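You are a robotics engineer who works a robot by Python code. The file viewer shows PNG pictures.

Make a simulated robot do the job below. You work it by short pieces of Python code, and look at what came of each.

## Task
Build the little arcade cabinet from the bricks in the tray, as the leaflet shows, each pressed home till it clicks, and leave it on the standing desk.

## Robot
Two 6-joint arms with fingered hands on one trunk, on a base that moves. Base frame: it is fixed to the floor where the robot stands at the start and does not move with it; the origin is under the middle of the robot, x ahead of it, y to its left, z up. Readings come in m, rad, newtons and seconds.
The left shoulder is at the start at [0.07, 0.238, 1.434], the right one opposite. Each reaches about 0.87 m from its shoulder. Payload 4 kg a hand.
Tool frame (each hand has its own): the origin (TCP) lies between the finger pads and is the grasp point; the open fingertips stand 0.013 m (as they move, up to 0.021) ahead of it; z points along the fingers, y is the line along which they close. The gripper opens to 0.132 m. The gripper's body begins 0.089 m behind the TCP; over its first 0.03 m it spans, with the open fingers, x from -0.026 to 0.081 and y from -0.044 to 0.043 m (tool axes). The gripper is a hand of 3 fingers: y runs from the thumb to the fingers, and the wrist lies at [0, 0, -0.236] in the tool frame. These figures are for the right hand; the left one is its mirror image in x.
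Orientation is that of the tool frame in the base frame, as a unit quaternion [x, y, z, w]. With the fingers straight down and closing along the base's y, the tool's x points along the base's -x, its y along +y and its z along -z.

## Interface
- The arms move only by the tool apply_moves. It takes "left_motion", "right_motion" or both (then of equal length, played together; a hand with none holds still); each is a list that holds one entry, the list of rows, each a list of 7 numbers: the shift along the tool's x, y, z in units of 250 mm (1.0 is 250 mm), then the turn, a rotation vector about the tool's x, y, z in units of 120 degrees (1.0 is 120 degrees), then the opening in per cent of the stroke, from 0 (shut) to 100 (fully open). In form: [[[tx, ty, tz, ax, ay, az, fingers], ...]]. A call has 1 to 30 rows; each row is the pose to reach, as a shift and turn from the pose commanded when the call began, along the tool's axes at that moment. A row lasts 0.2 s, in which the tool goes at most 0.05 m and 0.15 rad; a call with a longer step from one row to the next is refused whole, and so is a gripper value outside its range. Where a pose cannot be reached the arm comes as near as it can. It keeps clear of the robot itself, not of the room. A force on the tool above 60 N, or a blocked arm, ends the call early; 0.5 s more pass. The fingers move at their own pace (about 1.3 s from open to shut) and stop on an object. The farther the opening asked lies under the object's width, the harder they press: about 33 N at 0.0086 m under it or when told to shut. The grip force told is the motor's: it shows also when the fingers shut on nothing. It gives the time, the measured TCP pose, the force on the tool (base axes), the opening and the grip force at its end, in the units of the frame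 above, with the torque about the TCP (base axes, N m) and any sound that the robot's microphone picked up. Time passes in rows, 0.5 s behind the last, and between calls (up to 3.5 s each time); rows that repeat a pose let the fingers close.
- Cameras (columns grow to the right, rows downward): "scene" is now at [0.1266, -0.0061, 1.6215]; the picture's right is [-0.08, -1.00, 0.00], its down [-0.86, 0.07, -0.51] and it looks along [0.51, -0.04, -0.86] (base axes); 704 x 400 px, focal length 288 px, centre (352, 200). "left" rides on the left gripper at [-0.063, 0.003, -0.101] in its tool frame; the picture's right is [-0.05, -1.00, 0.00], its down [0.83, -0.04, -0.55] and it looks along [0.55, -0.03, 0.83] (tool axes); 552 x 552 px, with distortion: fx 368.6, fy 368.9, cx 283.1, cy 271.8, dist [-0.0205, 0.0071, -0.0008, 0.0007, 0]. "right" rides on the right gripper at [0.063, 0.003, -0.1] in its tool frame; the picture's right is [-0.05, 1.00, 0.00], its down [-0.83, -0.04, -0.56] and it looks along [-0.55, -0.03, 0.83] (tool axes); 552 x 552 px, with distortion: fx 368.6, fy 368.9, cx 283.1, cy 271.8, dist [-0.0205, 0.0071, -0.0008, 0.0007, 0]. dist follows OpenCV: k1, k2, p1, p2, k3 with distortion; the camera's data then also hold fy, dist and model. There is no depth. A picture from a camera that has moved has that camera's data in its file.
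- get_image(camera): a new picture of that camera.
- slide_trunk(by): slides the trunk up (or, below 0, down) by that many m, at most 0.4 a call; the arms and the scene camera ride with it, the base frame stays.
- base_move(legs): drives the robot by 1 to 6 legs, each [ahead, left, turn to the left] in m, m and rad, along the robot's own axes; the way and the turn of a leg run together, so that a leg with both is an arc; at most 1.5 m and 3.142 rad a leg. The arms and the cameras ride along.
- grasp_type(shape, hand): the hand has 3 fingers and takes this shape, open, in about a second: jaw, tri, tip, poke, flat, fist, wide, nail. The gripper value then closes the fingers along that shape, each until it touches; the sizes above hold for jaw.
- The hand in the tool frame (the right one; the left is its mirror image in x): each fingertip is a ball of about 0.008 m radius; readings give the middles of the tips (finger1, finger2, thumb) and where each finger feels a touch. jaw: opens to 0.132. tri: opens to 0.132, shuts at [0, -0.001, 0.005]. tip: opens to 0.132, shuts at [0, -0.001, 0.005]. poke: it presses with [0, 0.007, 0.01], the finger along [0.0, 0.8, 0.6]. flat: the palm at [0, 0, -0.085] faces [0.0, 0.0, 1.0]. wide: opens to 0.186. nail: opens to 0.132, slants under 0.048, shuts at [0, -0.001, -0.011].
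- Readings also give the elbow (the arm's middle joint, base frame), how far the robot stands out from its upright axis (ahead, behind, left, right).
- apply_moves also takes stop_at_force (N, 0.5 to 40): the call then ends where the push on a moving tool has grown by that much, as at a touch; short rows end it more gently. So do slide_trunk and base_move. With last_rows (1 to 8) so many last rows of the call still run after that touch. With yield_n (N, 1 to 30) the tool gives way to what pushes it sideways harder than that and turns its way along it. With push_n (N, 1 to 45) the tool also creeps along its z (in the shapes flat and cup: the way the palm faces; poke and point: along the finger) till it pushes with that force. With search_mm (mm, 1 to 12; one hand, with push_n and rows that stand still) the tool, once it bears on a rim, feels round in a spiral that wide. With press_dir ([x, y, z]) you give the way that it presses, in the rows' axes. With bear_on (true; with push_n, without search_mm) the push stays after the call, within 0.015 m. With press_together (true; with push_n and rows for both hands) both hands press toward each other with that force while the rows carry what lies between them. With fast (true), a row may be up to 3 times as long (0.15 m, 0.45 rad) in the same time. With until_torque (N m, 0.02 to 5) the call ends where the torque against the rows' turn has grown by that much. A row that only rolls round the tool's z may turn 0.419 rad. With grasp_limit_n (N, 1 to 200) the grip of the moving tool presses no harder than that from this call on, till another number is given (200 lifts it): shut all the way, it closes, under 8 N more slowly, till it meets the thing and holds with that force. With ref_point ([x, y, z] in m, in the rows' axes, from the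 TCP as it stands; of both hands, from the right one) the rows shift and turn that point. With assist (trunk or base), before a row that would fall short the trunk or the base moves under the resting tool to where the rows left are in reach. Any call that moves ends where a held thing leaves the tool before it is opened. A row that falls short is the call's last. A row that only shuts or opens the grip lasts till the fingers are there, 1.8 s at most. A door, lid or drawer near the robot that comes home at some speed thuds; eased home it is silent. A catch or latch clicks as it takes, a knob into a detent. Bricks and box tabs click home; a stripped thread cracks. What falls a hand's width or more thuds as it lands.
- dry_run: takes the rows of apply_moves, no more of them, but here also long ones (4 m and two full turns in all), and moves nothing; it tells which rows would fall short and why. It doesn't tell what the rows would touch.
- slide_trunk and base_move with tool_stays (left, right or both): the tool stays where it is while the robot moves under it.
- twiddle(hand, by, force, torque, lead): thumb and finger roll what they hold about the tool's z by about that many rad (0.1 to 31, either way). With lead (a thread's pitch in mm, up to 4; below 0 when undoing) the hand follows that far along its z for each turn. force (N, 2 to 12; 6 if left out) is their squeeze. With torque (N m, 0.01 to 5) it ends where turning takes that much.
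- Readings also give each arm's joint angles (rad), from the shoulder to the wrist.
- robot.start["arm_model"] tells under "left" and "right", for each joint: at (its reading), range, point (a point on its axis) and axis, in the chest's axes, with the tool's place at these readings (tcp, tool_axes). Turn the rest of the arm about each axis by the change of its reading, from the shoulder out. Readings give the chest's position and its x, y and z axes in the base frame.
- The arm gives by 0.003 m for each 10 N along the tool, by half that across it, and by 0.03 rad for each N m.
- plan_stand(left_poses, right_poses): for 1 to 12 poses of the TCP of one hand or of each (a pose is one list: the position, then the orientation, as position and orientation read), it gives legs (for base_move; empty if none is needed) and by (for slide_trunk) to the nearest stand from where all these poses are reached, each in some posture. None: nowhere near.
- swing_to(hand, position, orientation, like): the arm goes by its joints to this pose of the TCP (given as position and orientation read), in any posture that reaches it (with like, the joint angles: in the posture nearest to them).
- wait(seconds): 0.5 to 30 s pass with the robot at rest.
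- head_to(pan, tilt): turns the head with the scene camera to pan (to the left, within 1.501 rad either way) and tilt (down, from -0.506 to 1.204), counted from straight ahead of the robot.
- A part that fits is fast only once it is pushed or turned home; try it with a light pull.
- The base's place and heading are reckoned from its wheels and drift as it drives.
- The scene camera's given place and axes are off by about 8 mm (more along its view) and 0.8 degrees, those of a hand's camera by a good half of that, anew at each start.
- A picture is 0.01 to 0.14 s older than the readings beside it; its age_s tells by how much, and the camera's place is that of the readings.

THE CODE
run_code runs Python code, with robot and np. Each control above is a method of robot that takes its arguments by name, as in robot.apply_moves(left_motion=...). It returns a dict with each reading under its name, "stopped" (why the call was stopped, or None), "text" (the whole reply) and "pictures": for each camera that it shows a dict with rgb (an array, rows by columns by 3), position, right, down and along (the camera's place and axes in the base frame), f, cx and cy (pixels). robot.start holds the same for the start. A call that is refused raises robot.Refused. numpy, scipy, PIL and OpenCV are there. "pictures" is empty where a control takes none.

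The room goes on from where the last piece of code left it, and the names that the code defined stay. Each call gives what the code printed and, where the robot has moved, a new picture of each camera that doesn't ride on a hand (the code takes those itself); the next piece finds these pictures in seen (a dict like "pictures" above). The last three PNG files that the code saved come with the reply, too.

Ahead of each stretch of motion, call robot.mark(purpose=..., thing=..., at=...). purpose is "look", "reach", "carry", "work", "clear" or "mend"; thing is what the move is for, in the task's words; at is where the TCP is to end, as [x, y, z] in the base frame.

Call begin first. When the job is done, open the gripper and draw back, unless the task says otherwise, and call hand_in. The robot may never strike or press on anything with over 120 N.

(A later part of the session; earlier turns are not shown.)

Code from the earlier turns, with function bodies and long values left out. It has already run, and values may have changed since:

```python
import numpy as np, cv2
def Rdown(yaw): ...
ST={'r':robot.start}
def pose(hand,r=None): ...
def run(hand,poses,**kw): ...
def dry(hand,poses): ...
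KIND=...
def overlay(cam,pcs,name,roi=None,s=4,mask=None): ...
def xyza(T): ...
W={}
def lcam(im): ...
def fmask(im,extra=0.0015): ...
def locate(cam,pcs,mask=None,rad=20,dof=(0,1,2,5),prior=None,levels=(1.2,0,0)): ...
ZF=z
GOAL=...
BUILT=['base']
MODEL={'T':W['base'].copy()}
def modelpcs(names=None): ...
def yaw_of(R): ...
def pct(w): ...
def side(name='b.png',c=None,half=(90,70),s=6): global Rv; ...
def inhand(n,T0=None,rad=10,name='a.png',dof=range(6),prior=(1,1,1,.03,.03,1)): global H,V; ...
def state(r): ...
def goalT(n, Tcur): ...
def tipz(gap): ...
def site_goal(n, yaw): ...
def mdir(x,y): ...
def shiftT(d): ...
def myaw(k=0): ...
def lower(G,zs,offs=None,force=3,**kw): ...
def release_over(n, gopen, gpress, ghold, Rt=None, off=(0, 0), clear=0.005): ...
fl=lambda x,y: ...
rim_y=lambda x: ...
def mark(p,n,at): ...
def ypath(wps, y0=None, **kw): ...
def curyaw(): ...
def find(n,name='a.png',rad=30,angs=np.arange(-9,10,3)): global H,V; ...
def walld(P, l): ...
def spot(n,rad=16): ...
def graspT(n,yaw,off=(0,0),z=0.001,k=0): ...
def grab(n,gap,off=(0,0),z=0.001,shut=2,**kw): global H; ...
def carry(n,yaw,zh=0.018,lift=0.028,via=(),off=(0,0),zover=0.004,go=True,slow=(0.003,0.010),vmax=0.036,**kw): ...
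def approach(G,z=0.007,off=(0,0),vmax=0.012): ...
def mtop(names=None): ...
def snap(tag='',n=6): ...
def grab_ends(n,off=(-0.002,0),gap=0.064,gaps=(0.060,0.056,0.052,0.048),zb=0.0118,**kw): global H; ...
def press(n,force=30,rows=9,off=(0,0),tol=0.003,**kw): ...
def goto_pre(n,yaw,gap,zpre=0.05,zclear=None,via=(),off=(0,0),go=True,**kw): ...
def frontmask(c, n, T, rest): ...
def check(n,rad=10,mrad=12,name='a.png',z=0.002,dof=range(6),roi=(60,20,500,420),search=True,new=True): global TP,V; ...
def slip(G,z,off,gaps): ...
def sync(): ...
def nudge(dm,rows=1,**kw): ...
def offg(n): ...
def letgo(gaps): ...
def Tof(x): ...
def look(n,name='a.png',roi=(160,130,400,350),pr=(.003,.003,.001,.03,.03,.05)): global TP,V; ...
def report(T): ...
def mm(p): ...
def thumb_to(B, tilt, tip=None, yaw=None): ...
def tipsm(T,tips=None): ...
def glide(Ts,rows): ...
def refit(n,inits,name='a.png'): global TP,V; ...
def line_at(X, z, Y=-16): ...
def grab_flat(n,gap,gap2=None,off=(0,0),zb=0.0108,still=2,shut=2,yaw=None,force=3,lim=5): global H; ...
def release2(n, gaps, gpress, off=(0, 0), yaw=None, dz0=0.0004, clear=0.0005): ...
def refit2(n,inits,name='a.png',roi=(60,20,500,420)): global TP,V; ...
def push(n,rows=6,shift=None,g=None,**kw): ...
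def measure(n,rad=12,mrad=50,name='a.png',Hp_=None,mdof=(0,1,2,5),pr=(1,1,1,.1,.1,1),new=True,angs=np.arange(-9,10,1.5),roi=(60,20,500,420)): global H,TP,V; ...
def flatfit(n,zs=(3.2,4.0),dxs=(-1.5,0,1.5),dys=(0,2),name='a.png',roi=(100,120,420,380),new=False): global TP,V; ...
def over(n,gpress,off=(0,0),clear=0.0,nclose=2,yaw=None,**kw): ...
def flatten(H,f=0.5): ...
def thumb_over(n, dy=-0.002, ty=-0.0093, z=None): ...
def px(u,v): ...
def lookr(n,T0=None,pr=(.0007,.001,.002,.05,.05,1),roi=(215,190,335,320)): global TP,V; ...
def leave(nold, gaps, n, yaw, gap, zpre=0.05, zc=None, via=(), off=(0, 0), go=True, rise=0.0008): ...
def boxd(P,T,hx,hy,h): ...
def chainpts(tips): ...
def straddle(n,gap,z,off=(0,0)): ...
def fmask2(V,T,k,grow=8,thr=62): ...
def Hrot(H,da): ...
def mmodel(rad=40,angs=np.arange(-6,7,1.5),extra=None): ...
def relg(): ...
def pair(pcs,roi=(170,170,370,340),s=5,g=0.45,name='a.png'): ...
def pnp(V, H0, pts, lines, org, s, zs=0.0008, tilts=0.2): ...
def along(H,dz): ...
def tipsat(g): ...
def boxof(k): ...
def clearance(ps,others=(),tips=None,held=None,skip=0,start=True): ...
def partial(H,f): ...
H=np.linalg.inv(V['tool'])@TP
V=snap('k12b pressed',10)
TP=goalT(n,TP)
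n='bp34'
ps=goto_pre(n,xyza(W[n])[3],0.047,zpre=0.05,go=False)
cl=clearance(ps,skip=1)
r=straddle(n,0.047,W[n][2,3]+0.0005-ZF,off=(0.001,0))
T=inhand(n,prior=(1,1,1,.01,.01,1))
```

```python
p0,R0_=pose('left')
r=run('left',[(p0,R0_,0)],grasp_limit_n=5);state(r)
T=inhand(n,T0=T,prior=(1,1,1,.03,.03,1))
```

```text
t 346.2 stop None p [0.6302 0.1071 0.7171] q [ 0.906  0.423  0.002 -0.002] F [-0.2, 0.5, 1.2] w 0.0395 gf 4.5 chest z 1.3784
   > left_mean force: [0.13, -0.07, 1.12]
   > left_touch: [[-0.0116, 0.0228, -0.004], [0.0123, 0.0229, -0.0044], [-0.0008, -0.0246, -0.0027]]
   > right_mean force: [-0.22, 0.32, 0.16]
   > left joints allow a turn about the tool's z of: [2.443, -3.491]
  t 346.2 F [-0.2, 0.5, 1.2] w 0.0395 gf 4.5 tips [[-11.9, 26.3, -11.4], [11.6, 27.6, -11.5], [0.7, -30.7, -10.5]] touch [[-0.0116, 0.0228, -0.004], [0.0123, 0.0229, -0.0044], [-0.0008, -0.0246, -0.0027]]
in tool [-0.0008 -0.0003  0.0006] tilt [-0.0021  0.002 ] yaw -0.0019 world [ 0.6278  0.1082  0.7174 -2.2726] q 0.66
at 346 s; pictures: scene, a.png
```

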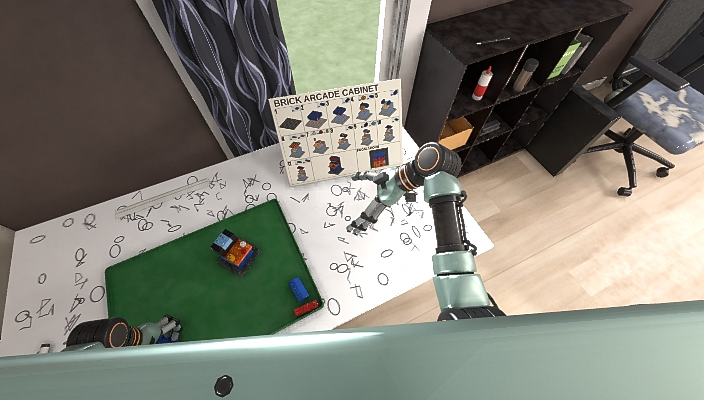

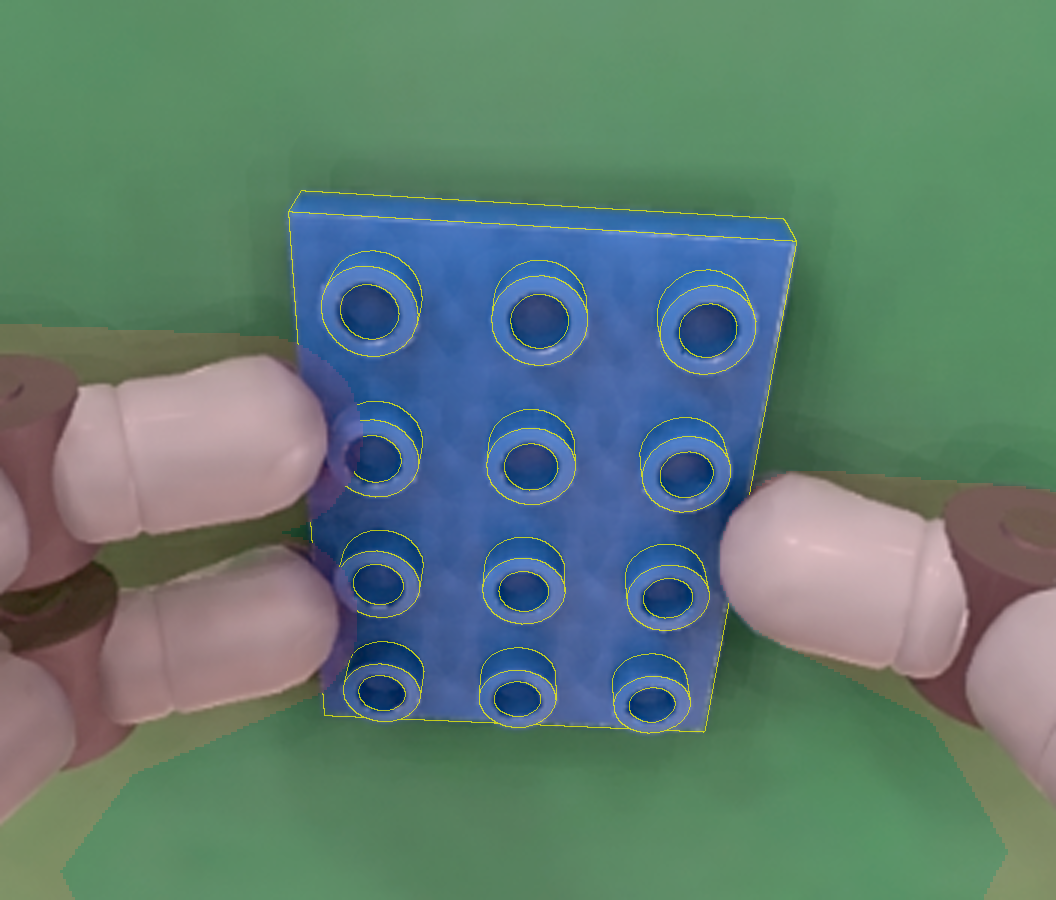

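```python
p0=pose('left')[0];pt=np.array([0.821,-0.107,0.843])
via=[(np.array([*(p0+(pt-p0)*0.2)[:2],0.785]),-2.0),(np.array([*(p0+(pt-p0)*0.6)[:2],0.843]),-1.35)]
ps=carry(n,myaw(0),zh=0.013,lift=0.03,slow=(0.003,0.010,0.018),zover=0.004,via=via,vmax=0.032,go=False)
cl=clearance(ps,tips=ST['r']['left_fingertips'],held=n,skip=1);print([(a,float(b),c_) for a,b,c_ in cl])
if 'short' not in dry('left',ps) and min(c_[1] for c_ in cl)>5:
    mark('carry',n,(site_goal(n,myaw(0))@np.linalg.inv(H))[:3,3]);r=run('left',ps);state(r)
    G=measure(n,rad=6,mrad=20,angs=np.array([-1.5,0,1.5]),roi=(20,0,552,460));side('b.png',half=(60,45),s=8)
```

```text
17 every row is in reach
left fingertips at the last pose, as now bent (base frame): [[0.85, -0.101, 0.851], [0.834, -0.083, 0.851], [0.8, -0.13, 0.851]] [ 0.8205 -0.1072  0.8399] -0.8318605343018497
[(1, 177.5, 'base'), (2, 178.6, 'base'), (3, 180.0, 'base'), (4, 165.6, 'k12b'), (5, 141.1, 'k12b'), (6, 119.5, 'k12b'), (7, 101.4, 'k12b'), (8, 86.4, 'k12b'), (9, 72.5, 'k12b'), (10, 58.6, 'k12b'), (11, 37.3, 'k12b'), (12, 16.2, 'k12b'), (13, 12.4, 'k12b'), (14, 12.6, 'lb22'), (15, 12.0, 'k12a'), (16, 9.0, 'k12a')]
t 350.0 stop None p [ 0.8226 -0.1107  0.8407] q [ 0.404  0.915 -0.002  0.003] F [-0.1, -0.1, -1.0] w 0.0393 gf 4.8 chest z 1.3791
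   > left_touch: [[-0.0067, 0.0229, -0.0033], [0.0152, 0.0223, -0.0038], [0.0015, -0.0243, -0.0034]]
   > left joints allow a turn about the tool's z of: [4.014, -1.92]
  t 350.0 F [-0.1, -0.1, -1.0] w 0.0393 gf 4.8 tips [[-11.9, 26.3, -11.4], [11.6, 27.6, -11.5], [0.1, -29.3, -12.2]] touch [[-0.0067, 0.0229, -0.0033], [0.0152, 0.0223, -0.0038], [0.0015, -0.0243, -0.0034]]
held: in tool [-0.0005  0.0002  0.0009] tilt [-0.0122  0.0181] q 0.55 []
model [ 0.815  -0.1116  0.7169 -0.8339] moved [ 0.0001  0.0017 -0.0007 -0.0001] q 0.64
piece vs goal (model axes) mm [ 3.39 -2.79 15.11] rot [-0.0189  0.005   0.005 ]
at 350 s; pictures: scene, a.png, b.png
```

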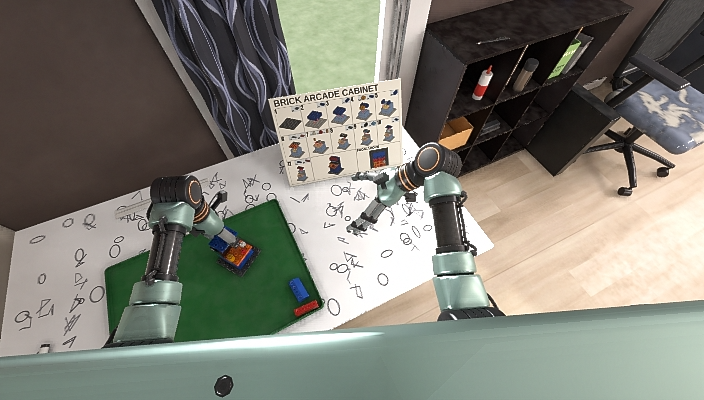

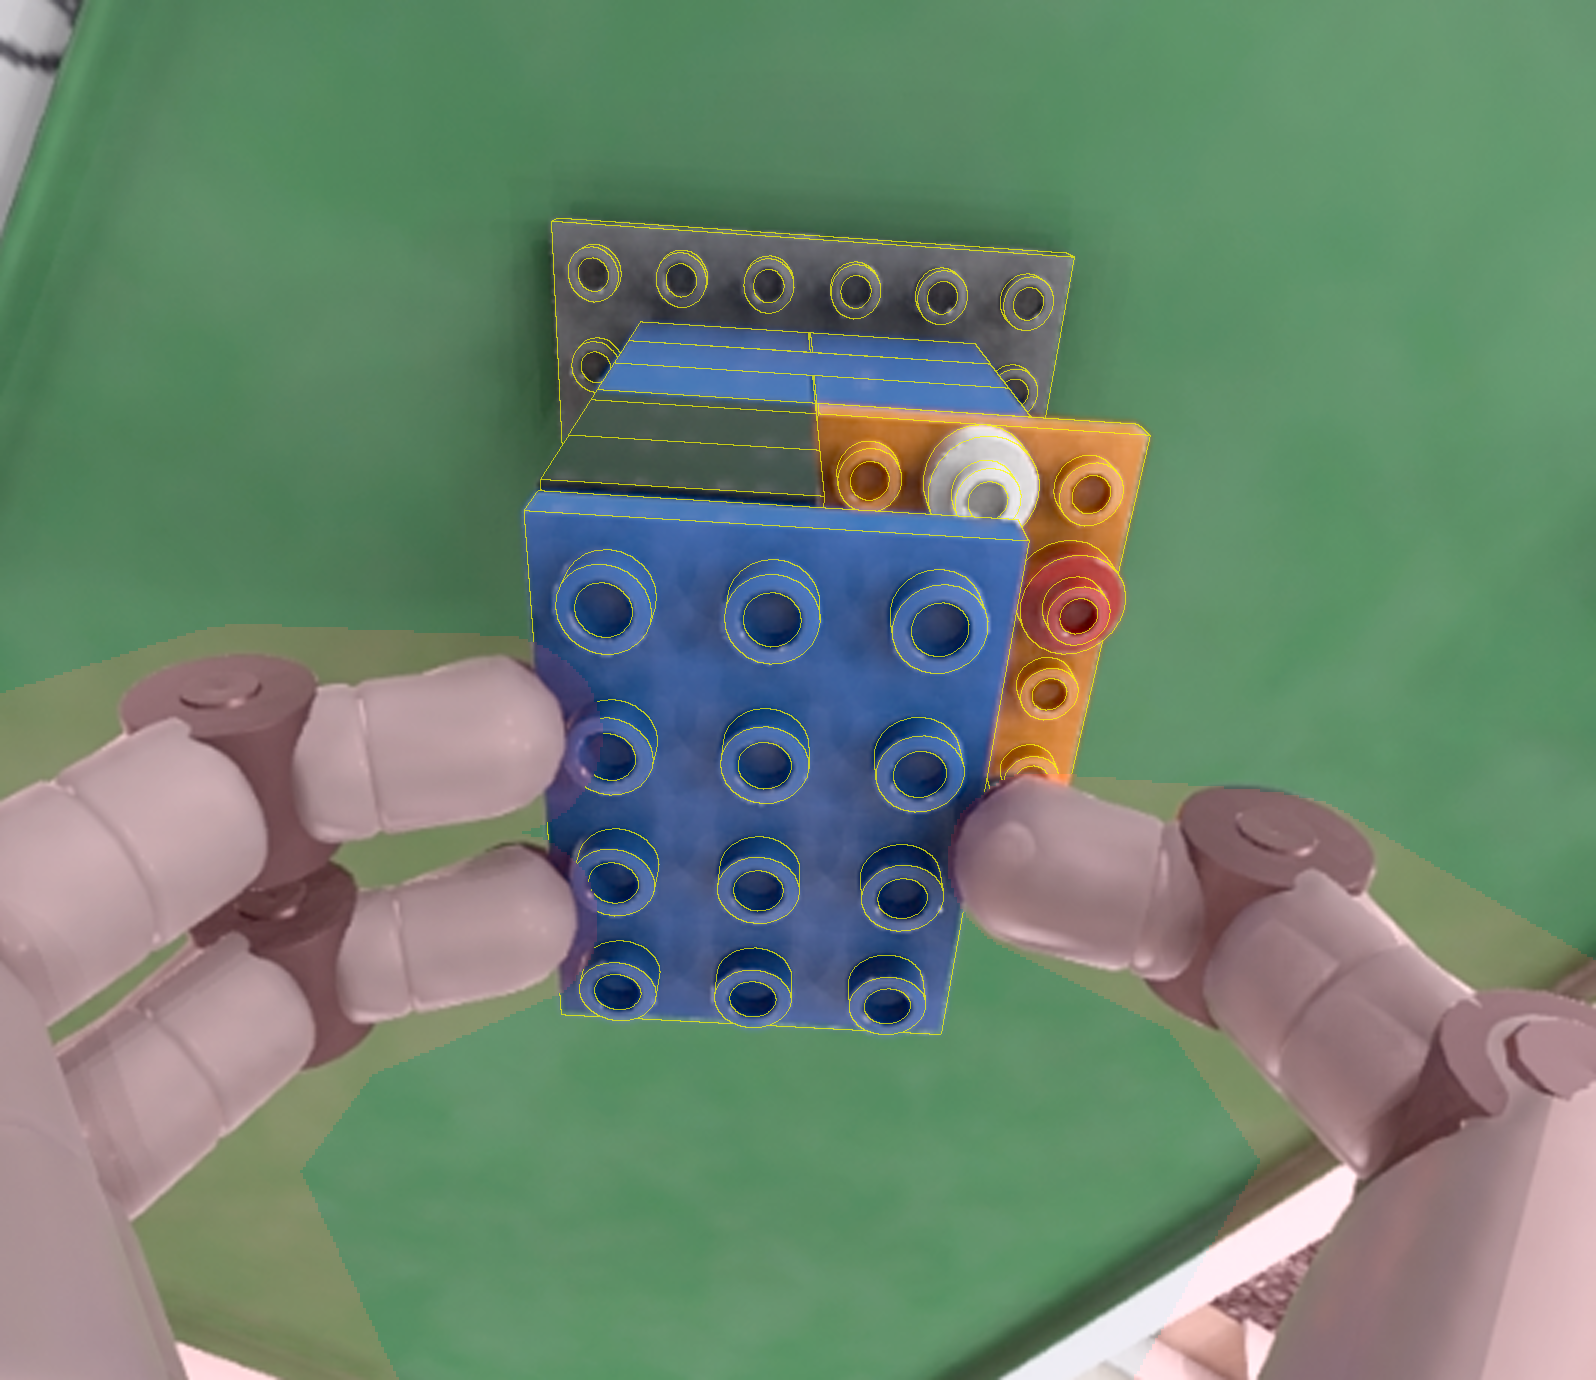

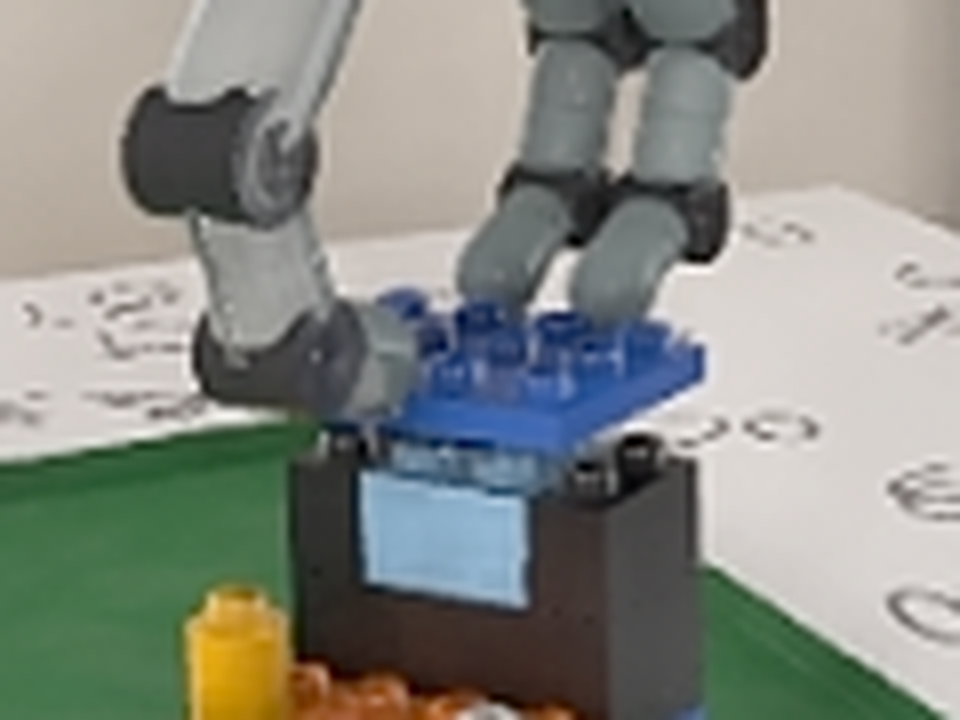

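```python
r=lower(G,[0.011,0.0075,0.0058,0.0046,0.0035,0.0024],offs=[(0.0012,-0.001),(0,0),(0,0),(0,0),(0,0),(0,0)],force=2.5)
Gm=GOAL[n];G=measure(n,rad=6,mrad=0,roi=(20,0,552,460));print(tipsm(V['tool']));side('b.png',half=(60,45),s=8)
```

```text
t 351.7 stop stopped in row 6 (left hand): the force on the tool changed by as much as was asked; the commanded pose now lies on the row's line, as far along as the tool got p [ 0.8234 -0.1047  0.8294] q [0.408 0.913 0.009 0.008] F [0.2, -0.1, 0.9] w 0.0396 gf 5.0 chest z 1.379
   > left_touch: [[-0.0082, 0.0241, -0.0026], [0.0152, 0.0232, -0.0027], [0.0012, -0.0232, -0.0044]]
   > left joints allow a turn about the tool's z of: [4.014, -1.92]
   > stopped in row 6 (left hand): the force on the tool changed by as much as was asked; the commanded pose now lies on the row's line, as far along as the tool got
  t 351.7 F [0.2, -0.1, 0.9] w 0.0396 gf 5.0 tips [[-12.5, 28.1, -11.4], [11.2, 28.1, -10.6], [0.1, -29.3, -12.2]] touch [[-0.0082, 0.0241, -0.0026], [0.0152, 0.0232, -0.0027], [0.0012, -0.0232, -0.0044]]
held: in tool [-0.0006  0.0002  0.0007] tilt [-0.0147  0.0233] q 0.57 []
model [ 0.8149 -0.1122  0.7158 -0.8343] moved [-0.0001 -0.0006 -0.0011 -0.0004] q 0.61
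piece vs goal (model axes) mm [-0.82  1.45  4.3 ] rot [-0.003   0.0032 -0.0052]
[[11.1, 37.0, 17.1], [-12.6, 37.2, 16.0], [-1.9, -20.3, 16.6]]
at 352 s; pictures: scene, a.png, b.png
```

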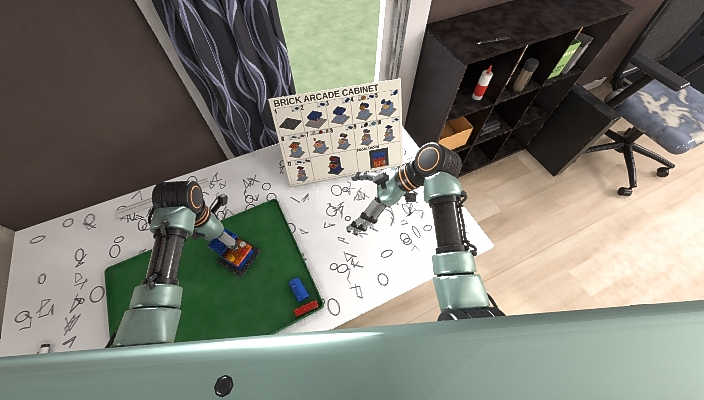

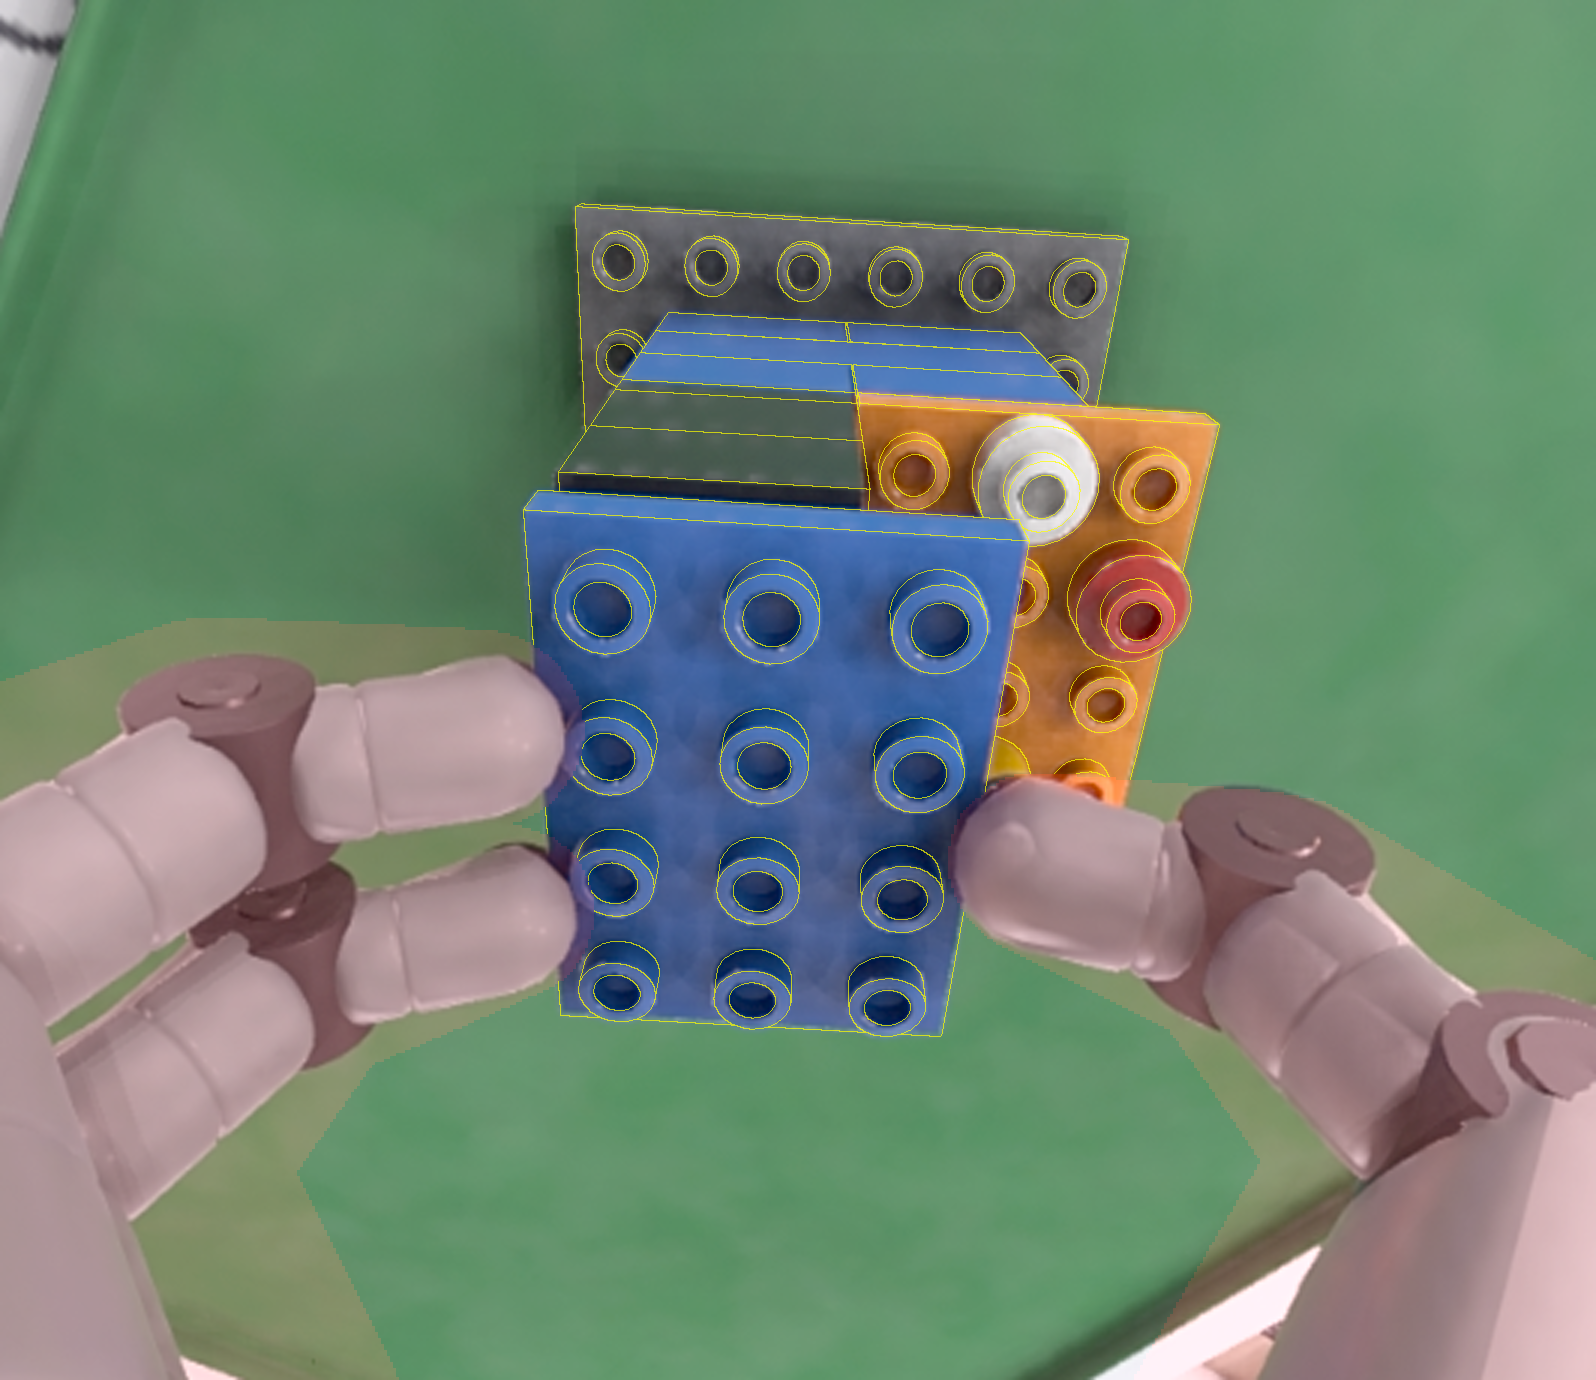

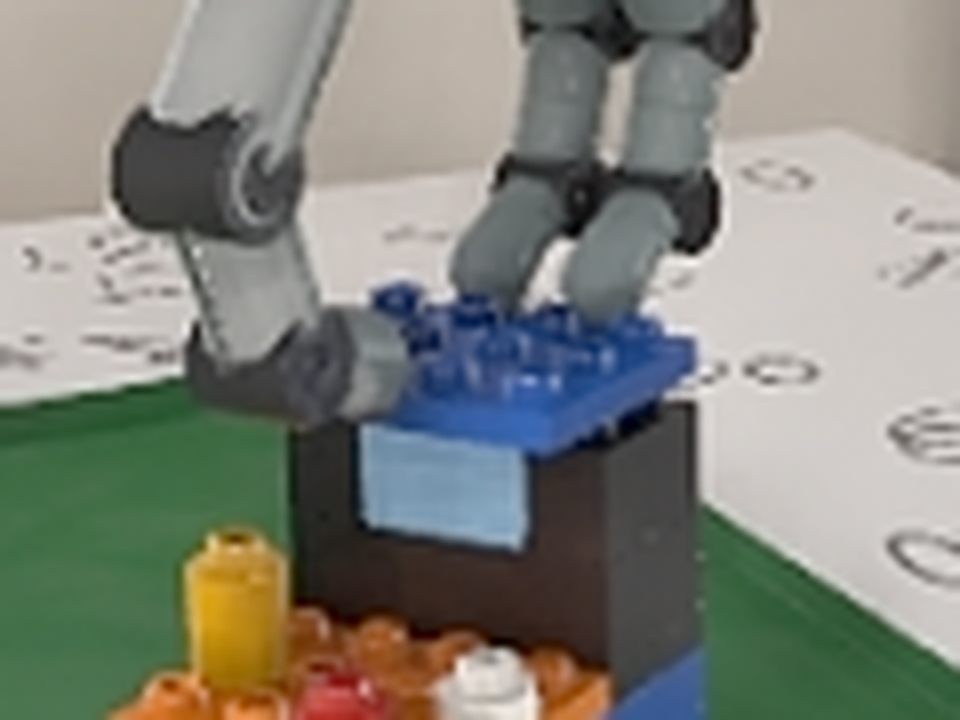

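```python
r=lower(G,[0.0046,0.0041,0.0032,0.0023],offs=[(0.0001,0.0003)]*4,force=3)
G=measure(n,rad=6,mrad=0,roi=(20,0,552,460));print(tipsm(V['tool']));side('b.png',half=(60,45),s=8)
```

```text
t 352.9 stop None p [ 0.8214 -0.107   0.8294] q [0.405 0.914 0.008 0.007] F [0.5, 0.8, 3.1] w 0.0396 gf 5.4 chest z 1.3791
   > left_touch: [[-0.0085, 0.0224, -0.0031], [0.0135, 0.0229, -0.0025], [0.0011, -0.0236, -0.0041]]
   > left joints allow a turn about the tool's z of: [4.014, -1.92]
  t 352.9 F [0.5, 0.8, 3.1] w 0.0396 gf 5.4 tips [[-12.5, 28.1, -11.4], [11.2, 28.1, -10.6], [0.1, -29.3, -12.2]] touch [[-0.0085, 0.0224, -0.0031], [0.0135, 0.0229, -0.0025], [0.0011, -0.0236, -0.0041]]
held: in tool [-0.0005  0.0003  0.0007] tilt [-0.0211  0.0253] q 0.55 []
model [ 0.8156 -0.1142  0.7157 -0.8312] moved [ 0.0007 -0.0019 -0.0001  0.003 ] q 0.61
piece vs goal (model axes) mm [0.09 0.46 3.9 ] rot [-0.0045  0.0116  0.001 ]
[[12.0, 36.0, 16.7], [-11.7, 36.1, 15.7], [-0.6, -21.4, 16.2]]
at 353 s; pictures: scene, a.png, b.png
```

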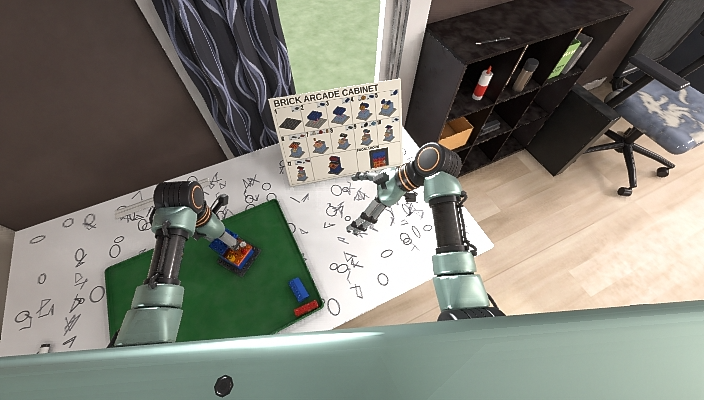

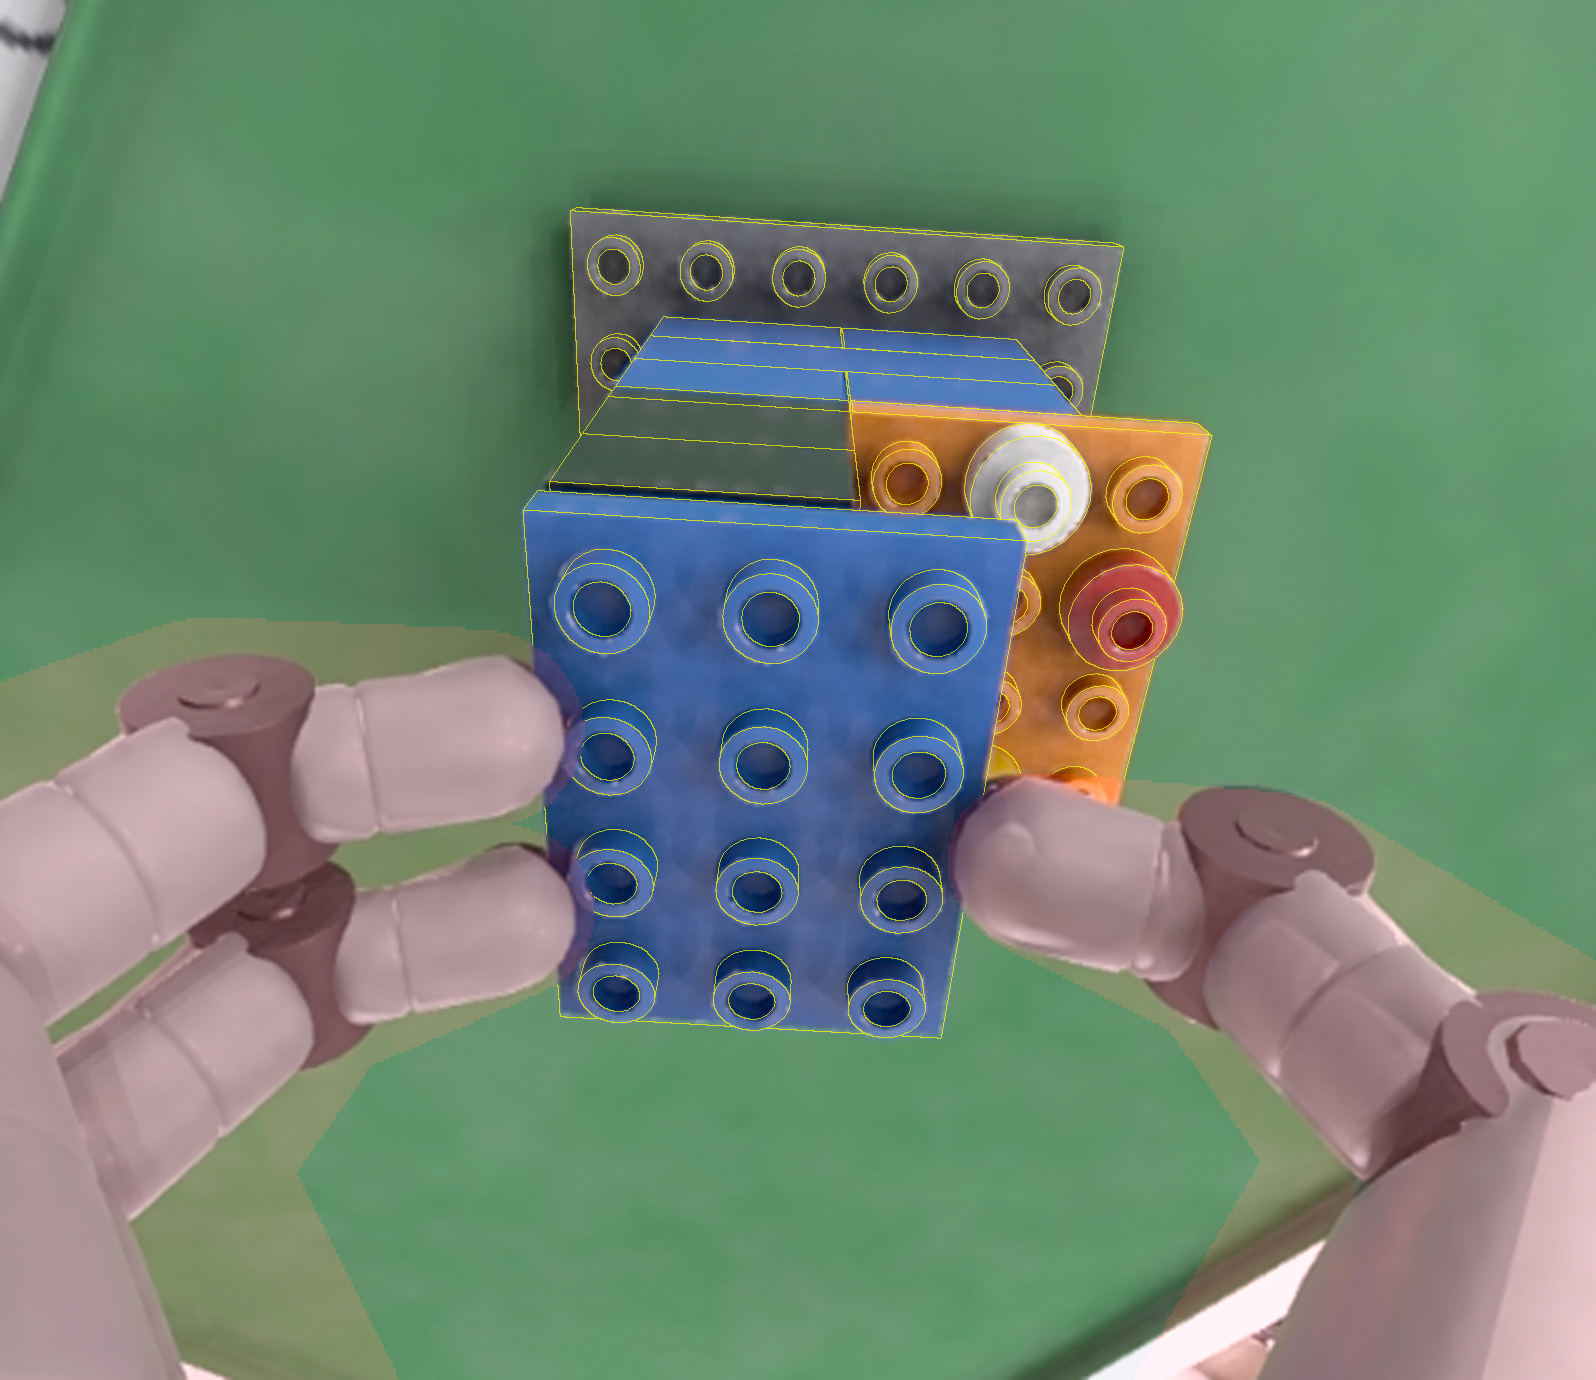

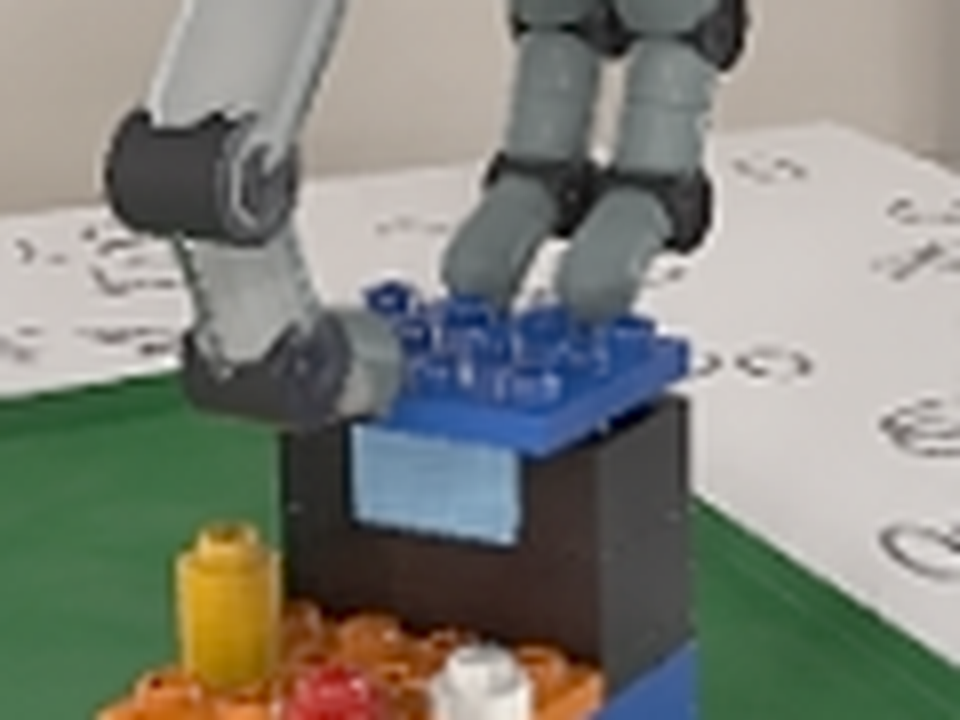

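```python
mark('work',n,pose('left')[0]-[0,0,0.004])
r=push(32,rows=9,grasp_limit_n=13);print('click' in r['text'])
G=measure(n,rad=8,mrad=10,angs=np.array([0]),roi=(20,0,552,460));print(tipsm(V['tool']));side('b.png',half=(60,45),s=8)
```

```text
t 354.9 stop None p [ 0.8233 -0.1056  0.8209] q [0.404 0.915 0.016 0.016] F [-2.7, 4.1, 29.4] w 0.0426 gf 4.6 chest z 1.3793
   > left_mean force: [-2.58, 2.5, 22.69]
   > left_touch: [[-0.0104, 0.0214, -0.0078], [0.012, 0.0218, -0.0094], [0.0, -0.0254, -0.0074]]
   > right_mean force: [-0.14, 0.06, -0.05]
   > left joints allow a turn about the tool's z of: [3.84, -1.92]
   > heard: click
   tips [[-0.0114, 0.0275, -0.0141], [0.0115, 0.0274, -0.014], [0.0003, -0.0318, -0.0135]]
  t 354.9 F [-2.7, 4.1, 29.4] w 0.0426 gf 4.6 tips [[-11.4, 27.5, -14.1], [11.5, 27.4, -14.0], [0.3, -31.8, -13.5]] touch [[-0.0104, 0.0214, -0.0078], [0.012, 0.0218, -0.0094], [0.0, -0.0254, -0.0074]]
True
held: in tool [-0.0001 -0.0014 -0.0038] tilt [-0.0281  0.0451] q 0.56 []
model [ 0.8146 -0.1124  0.7161 -0.8321] moved [-0.001   0.0017  0.0004 -0.0009] q 0.6
piece vs goal (model axes) mm [0.08 0.49 0.04] rot [-0.0044  0.0094  0.0004]
[[11.1, 37.0, 11.7], [-11.8, 36.9, 11.2], [-0.5, -22.2, 8.5]]
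at 355 s; pictures: scene, a.png, b.png
```

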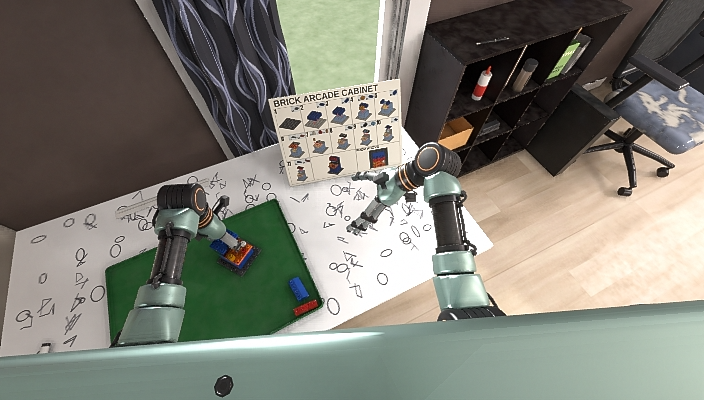

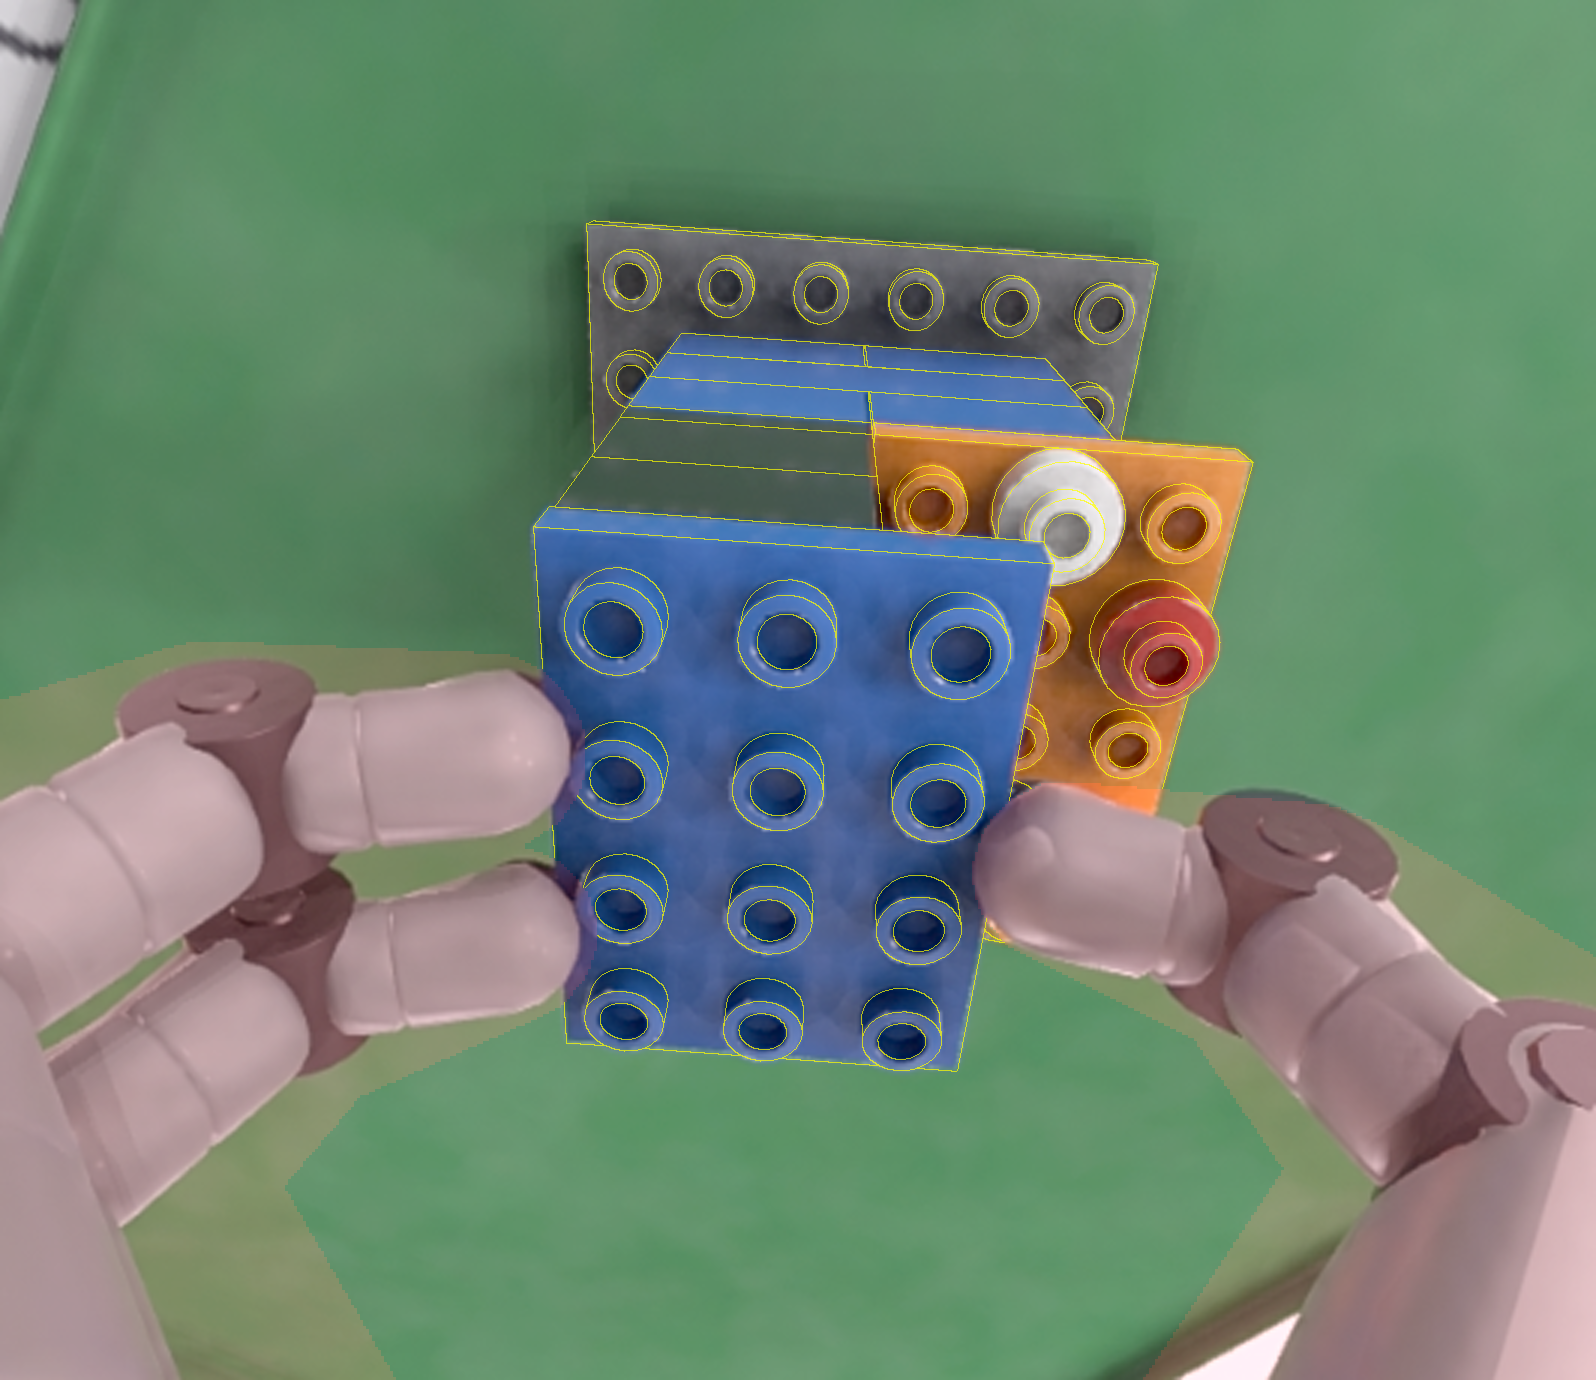

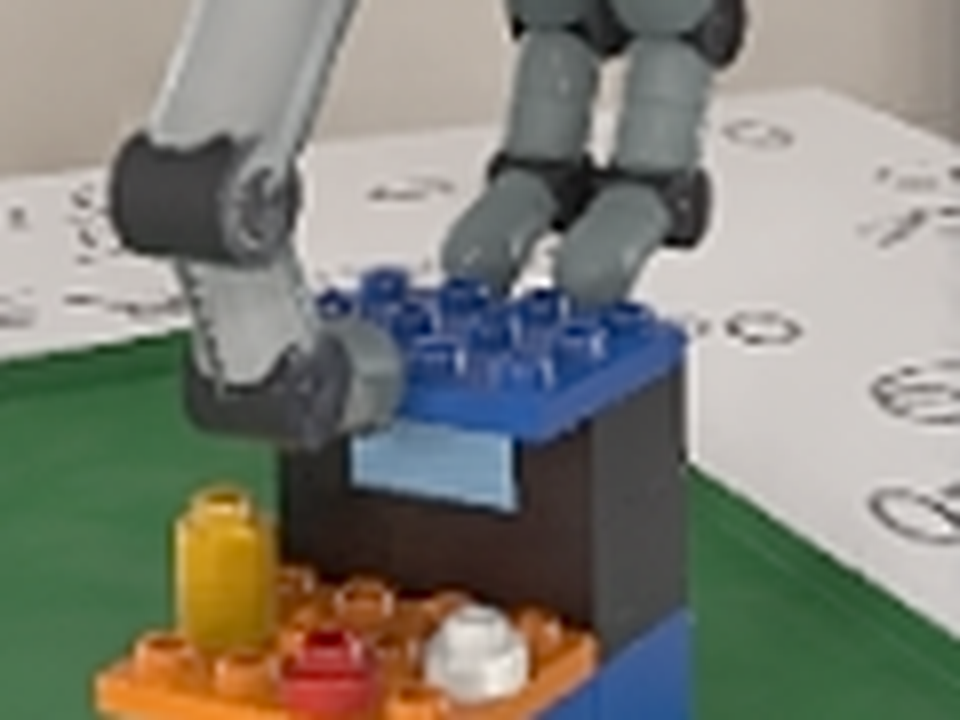

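```python
BUILT.append('bp34')
p0,R0_=sync();Rl=Rdown(yaw_of(R0_));mark('clear','bp34',p0+[0,0,0.06])
r=run('left',[(p0+[0,0,0.002],Rl,pct(0.049)),(p0+[0,0,0.004],Rl,pct(0.053))]);state(r)
V=snap('bp34 free');c=lcam(V);M0=MODEL['T'].copy()
g=locate(c,modelpcs(),fmask(V),20,prior=[.003,.003,.0015,1,1,.03],levels=(2,1.2,0,0));MODEL['T']=g['D']@MODEL['T'];print(xyza(MODEL['T'])-xyza(M0),g['q']);print(tipsm(V['tool']))
overlay(c,modelpcs(),'a.png',roi=(20,0,552,460),s=2,mask=fmask(V))
```

```text
commanded - measured [-0.0004 -0.0018 -0.0147]
t 356.5 stop None p [ 0.8232 -0.1052  0.8243] q [ 0.403  0.915 -0.008 -0.007] F [-0.6, -0.5, 0.1] w 0.0522 gf 0.0 chest z 1.3788
   > left joints allow a turn about the tool's z of: [4.014, -1.92]
  t 356.5 F [-0.6, -0.5, 0.1] w 0.0522 gf 0.0 tips [[-11.8, 34.4, -8.3], [11.7, 33.8, -8.0], [0.0, -34.9, -8.9]] touch None
[ 0.002  -0.0009  0.0012 -0.0039] 0.5883967
[[10.4, 44.5, 8.2], [-13.1, 43.8, 8.0], [-1.2, -24.8, 10.1]]
at 357 s; pictures: scene, a.png
```

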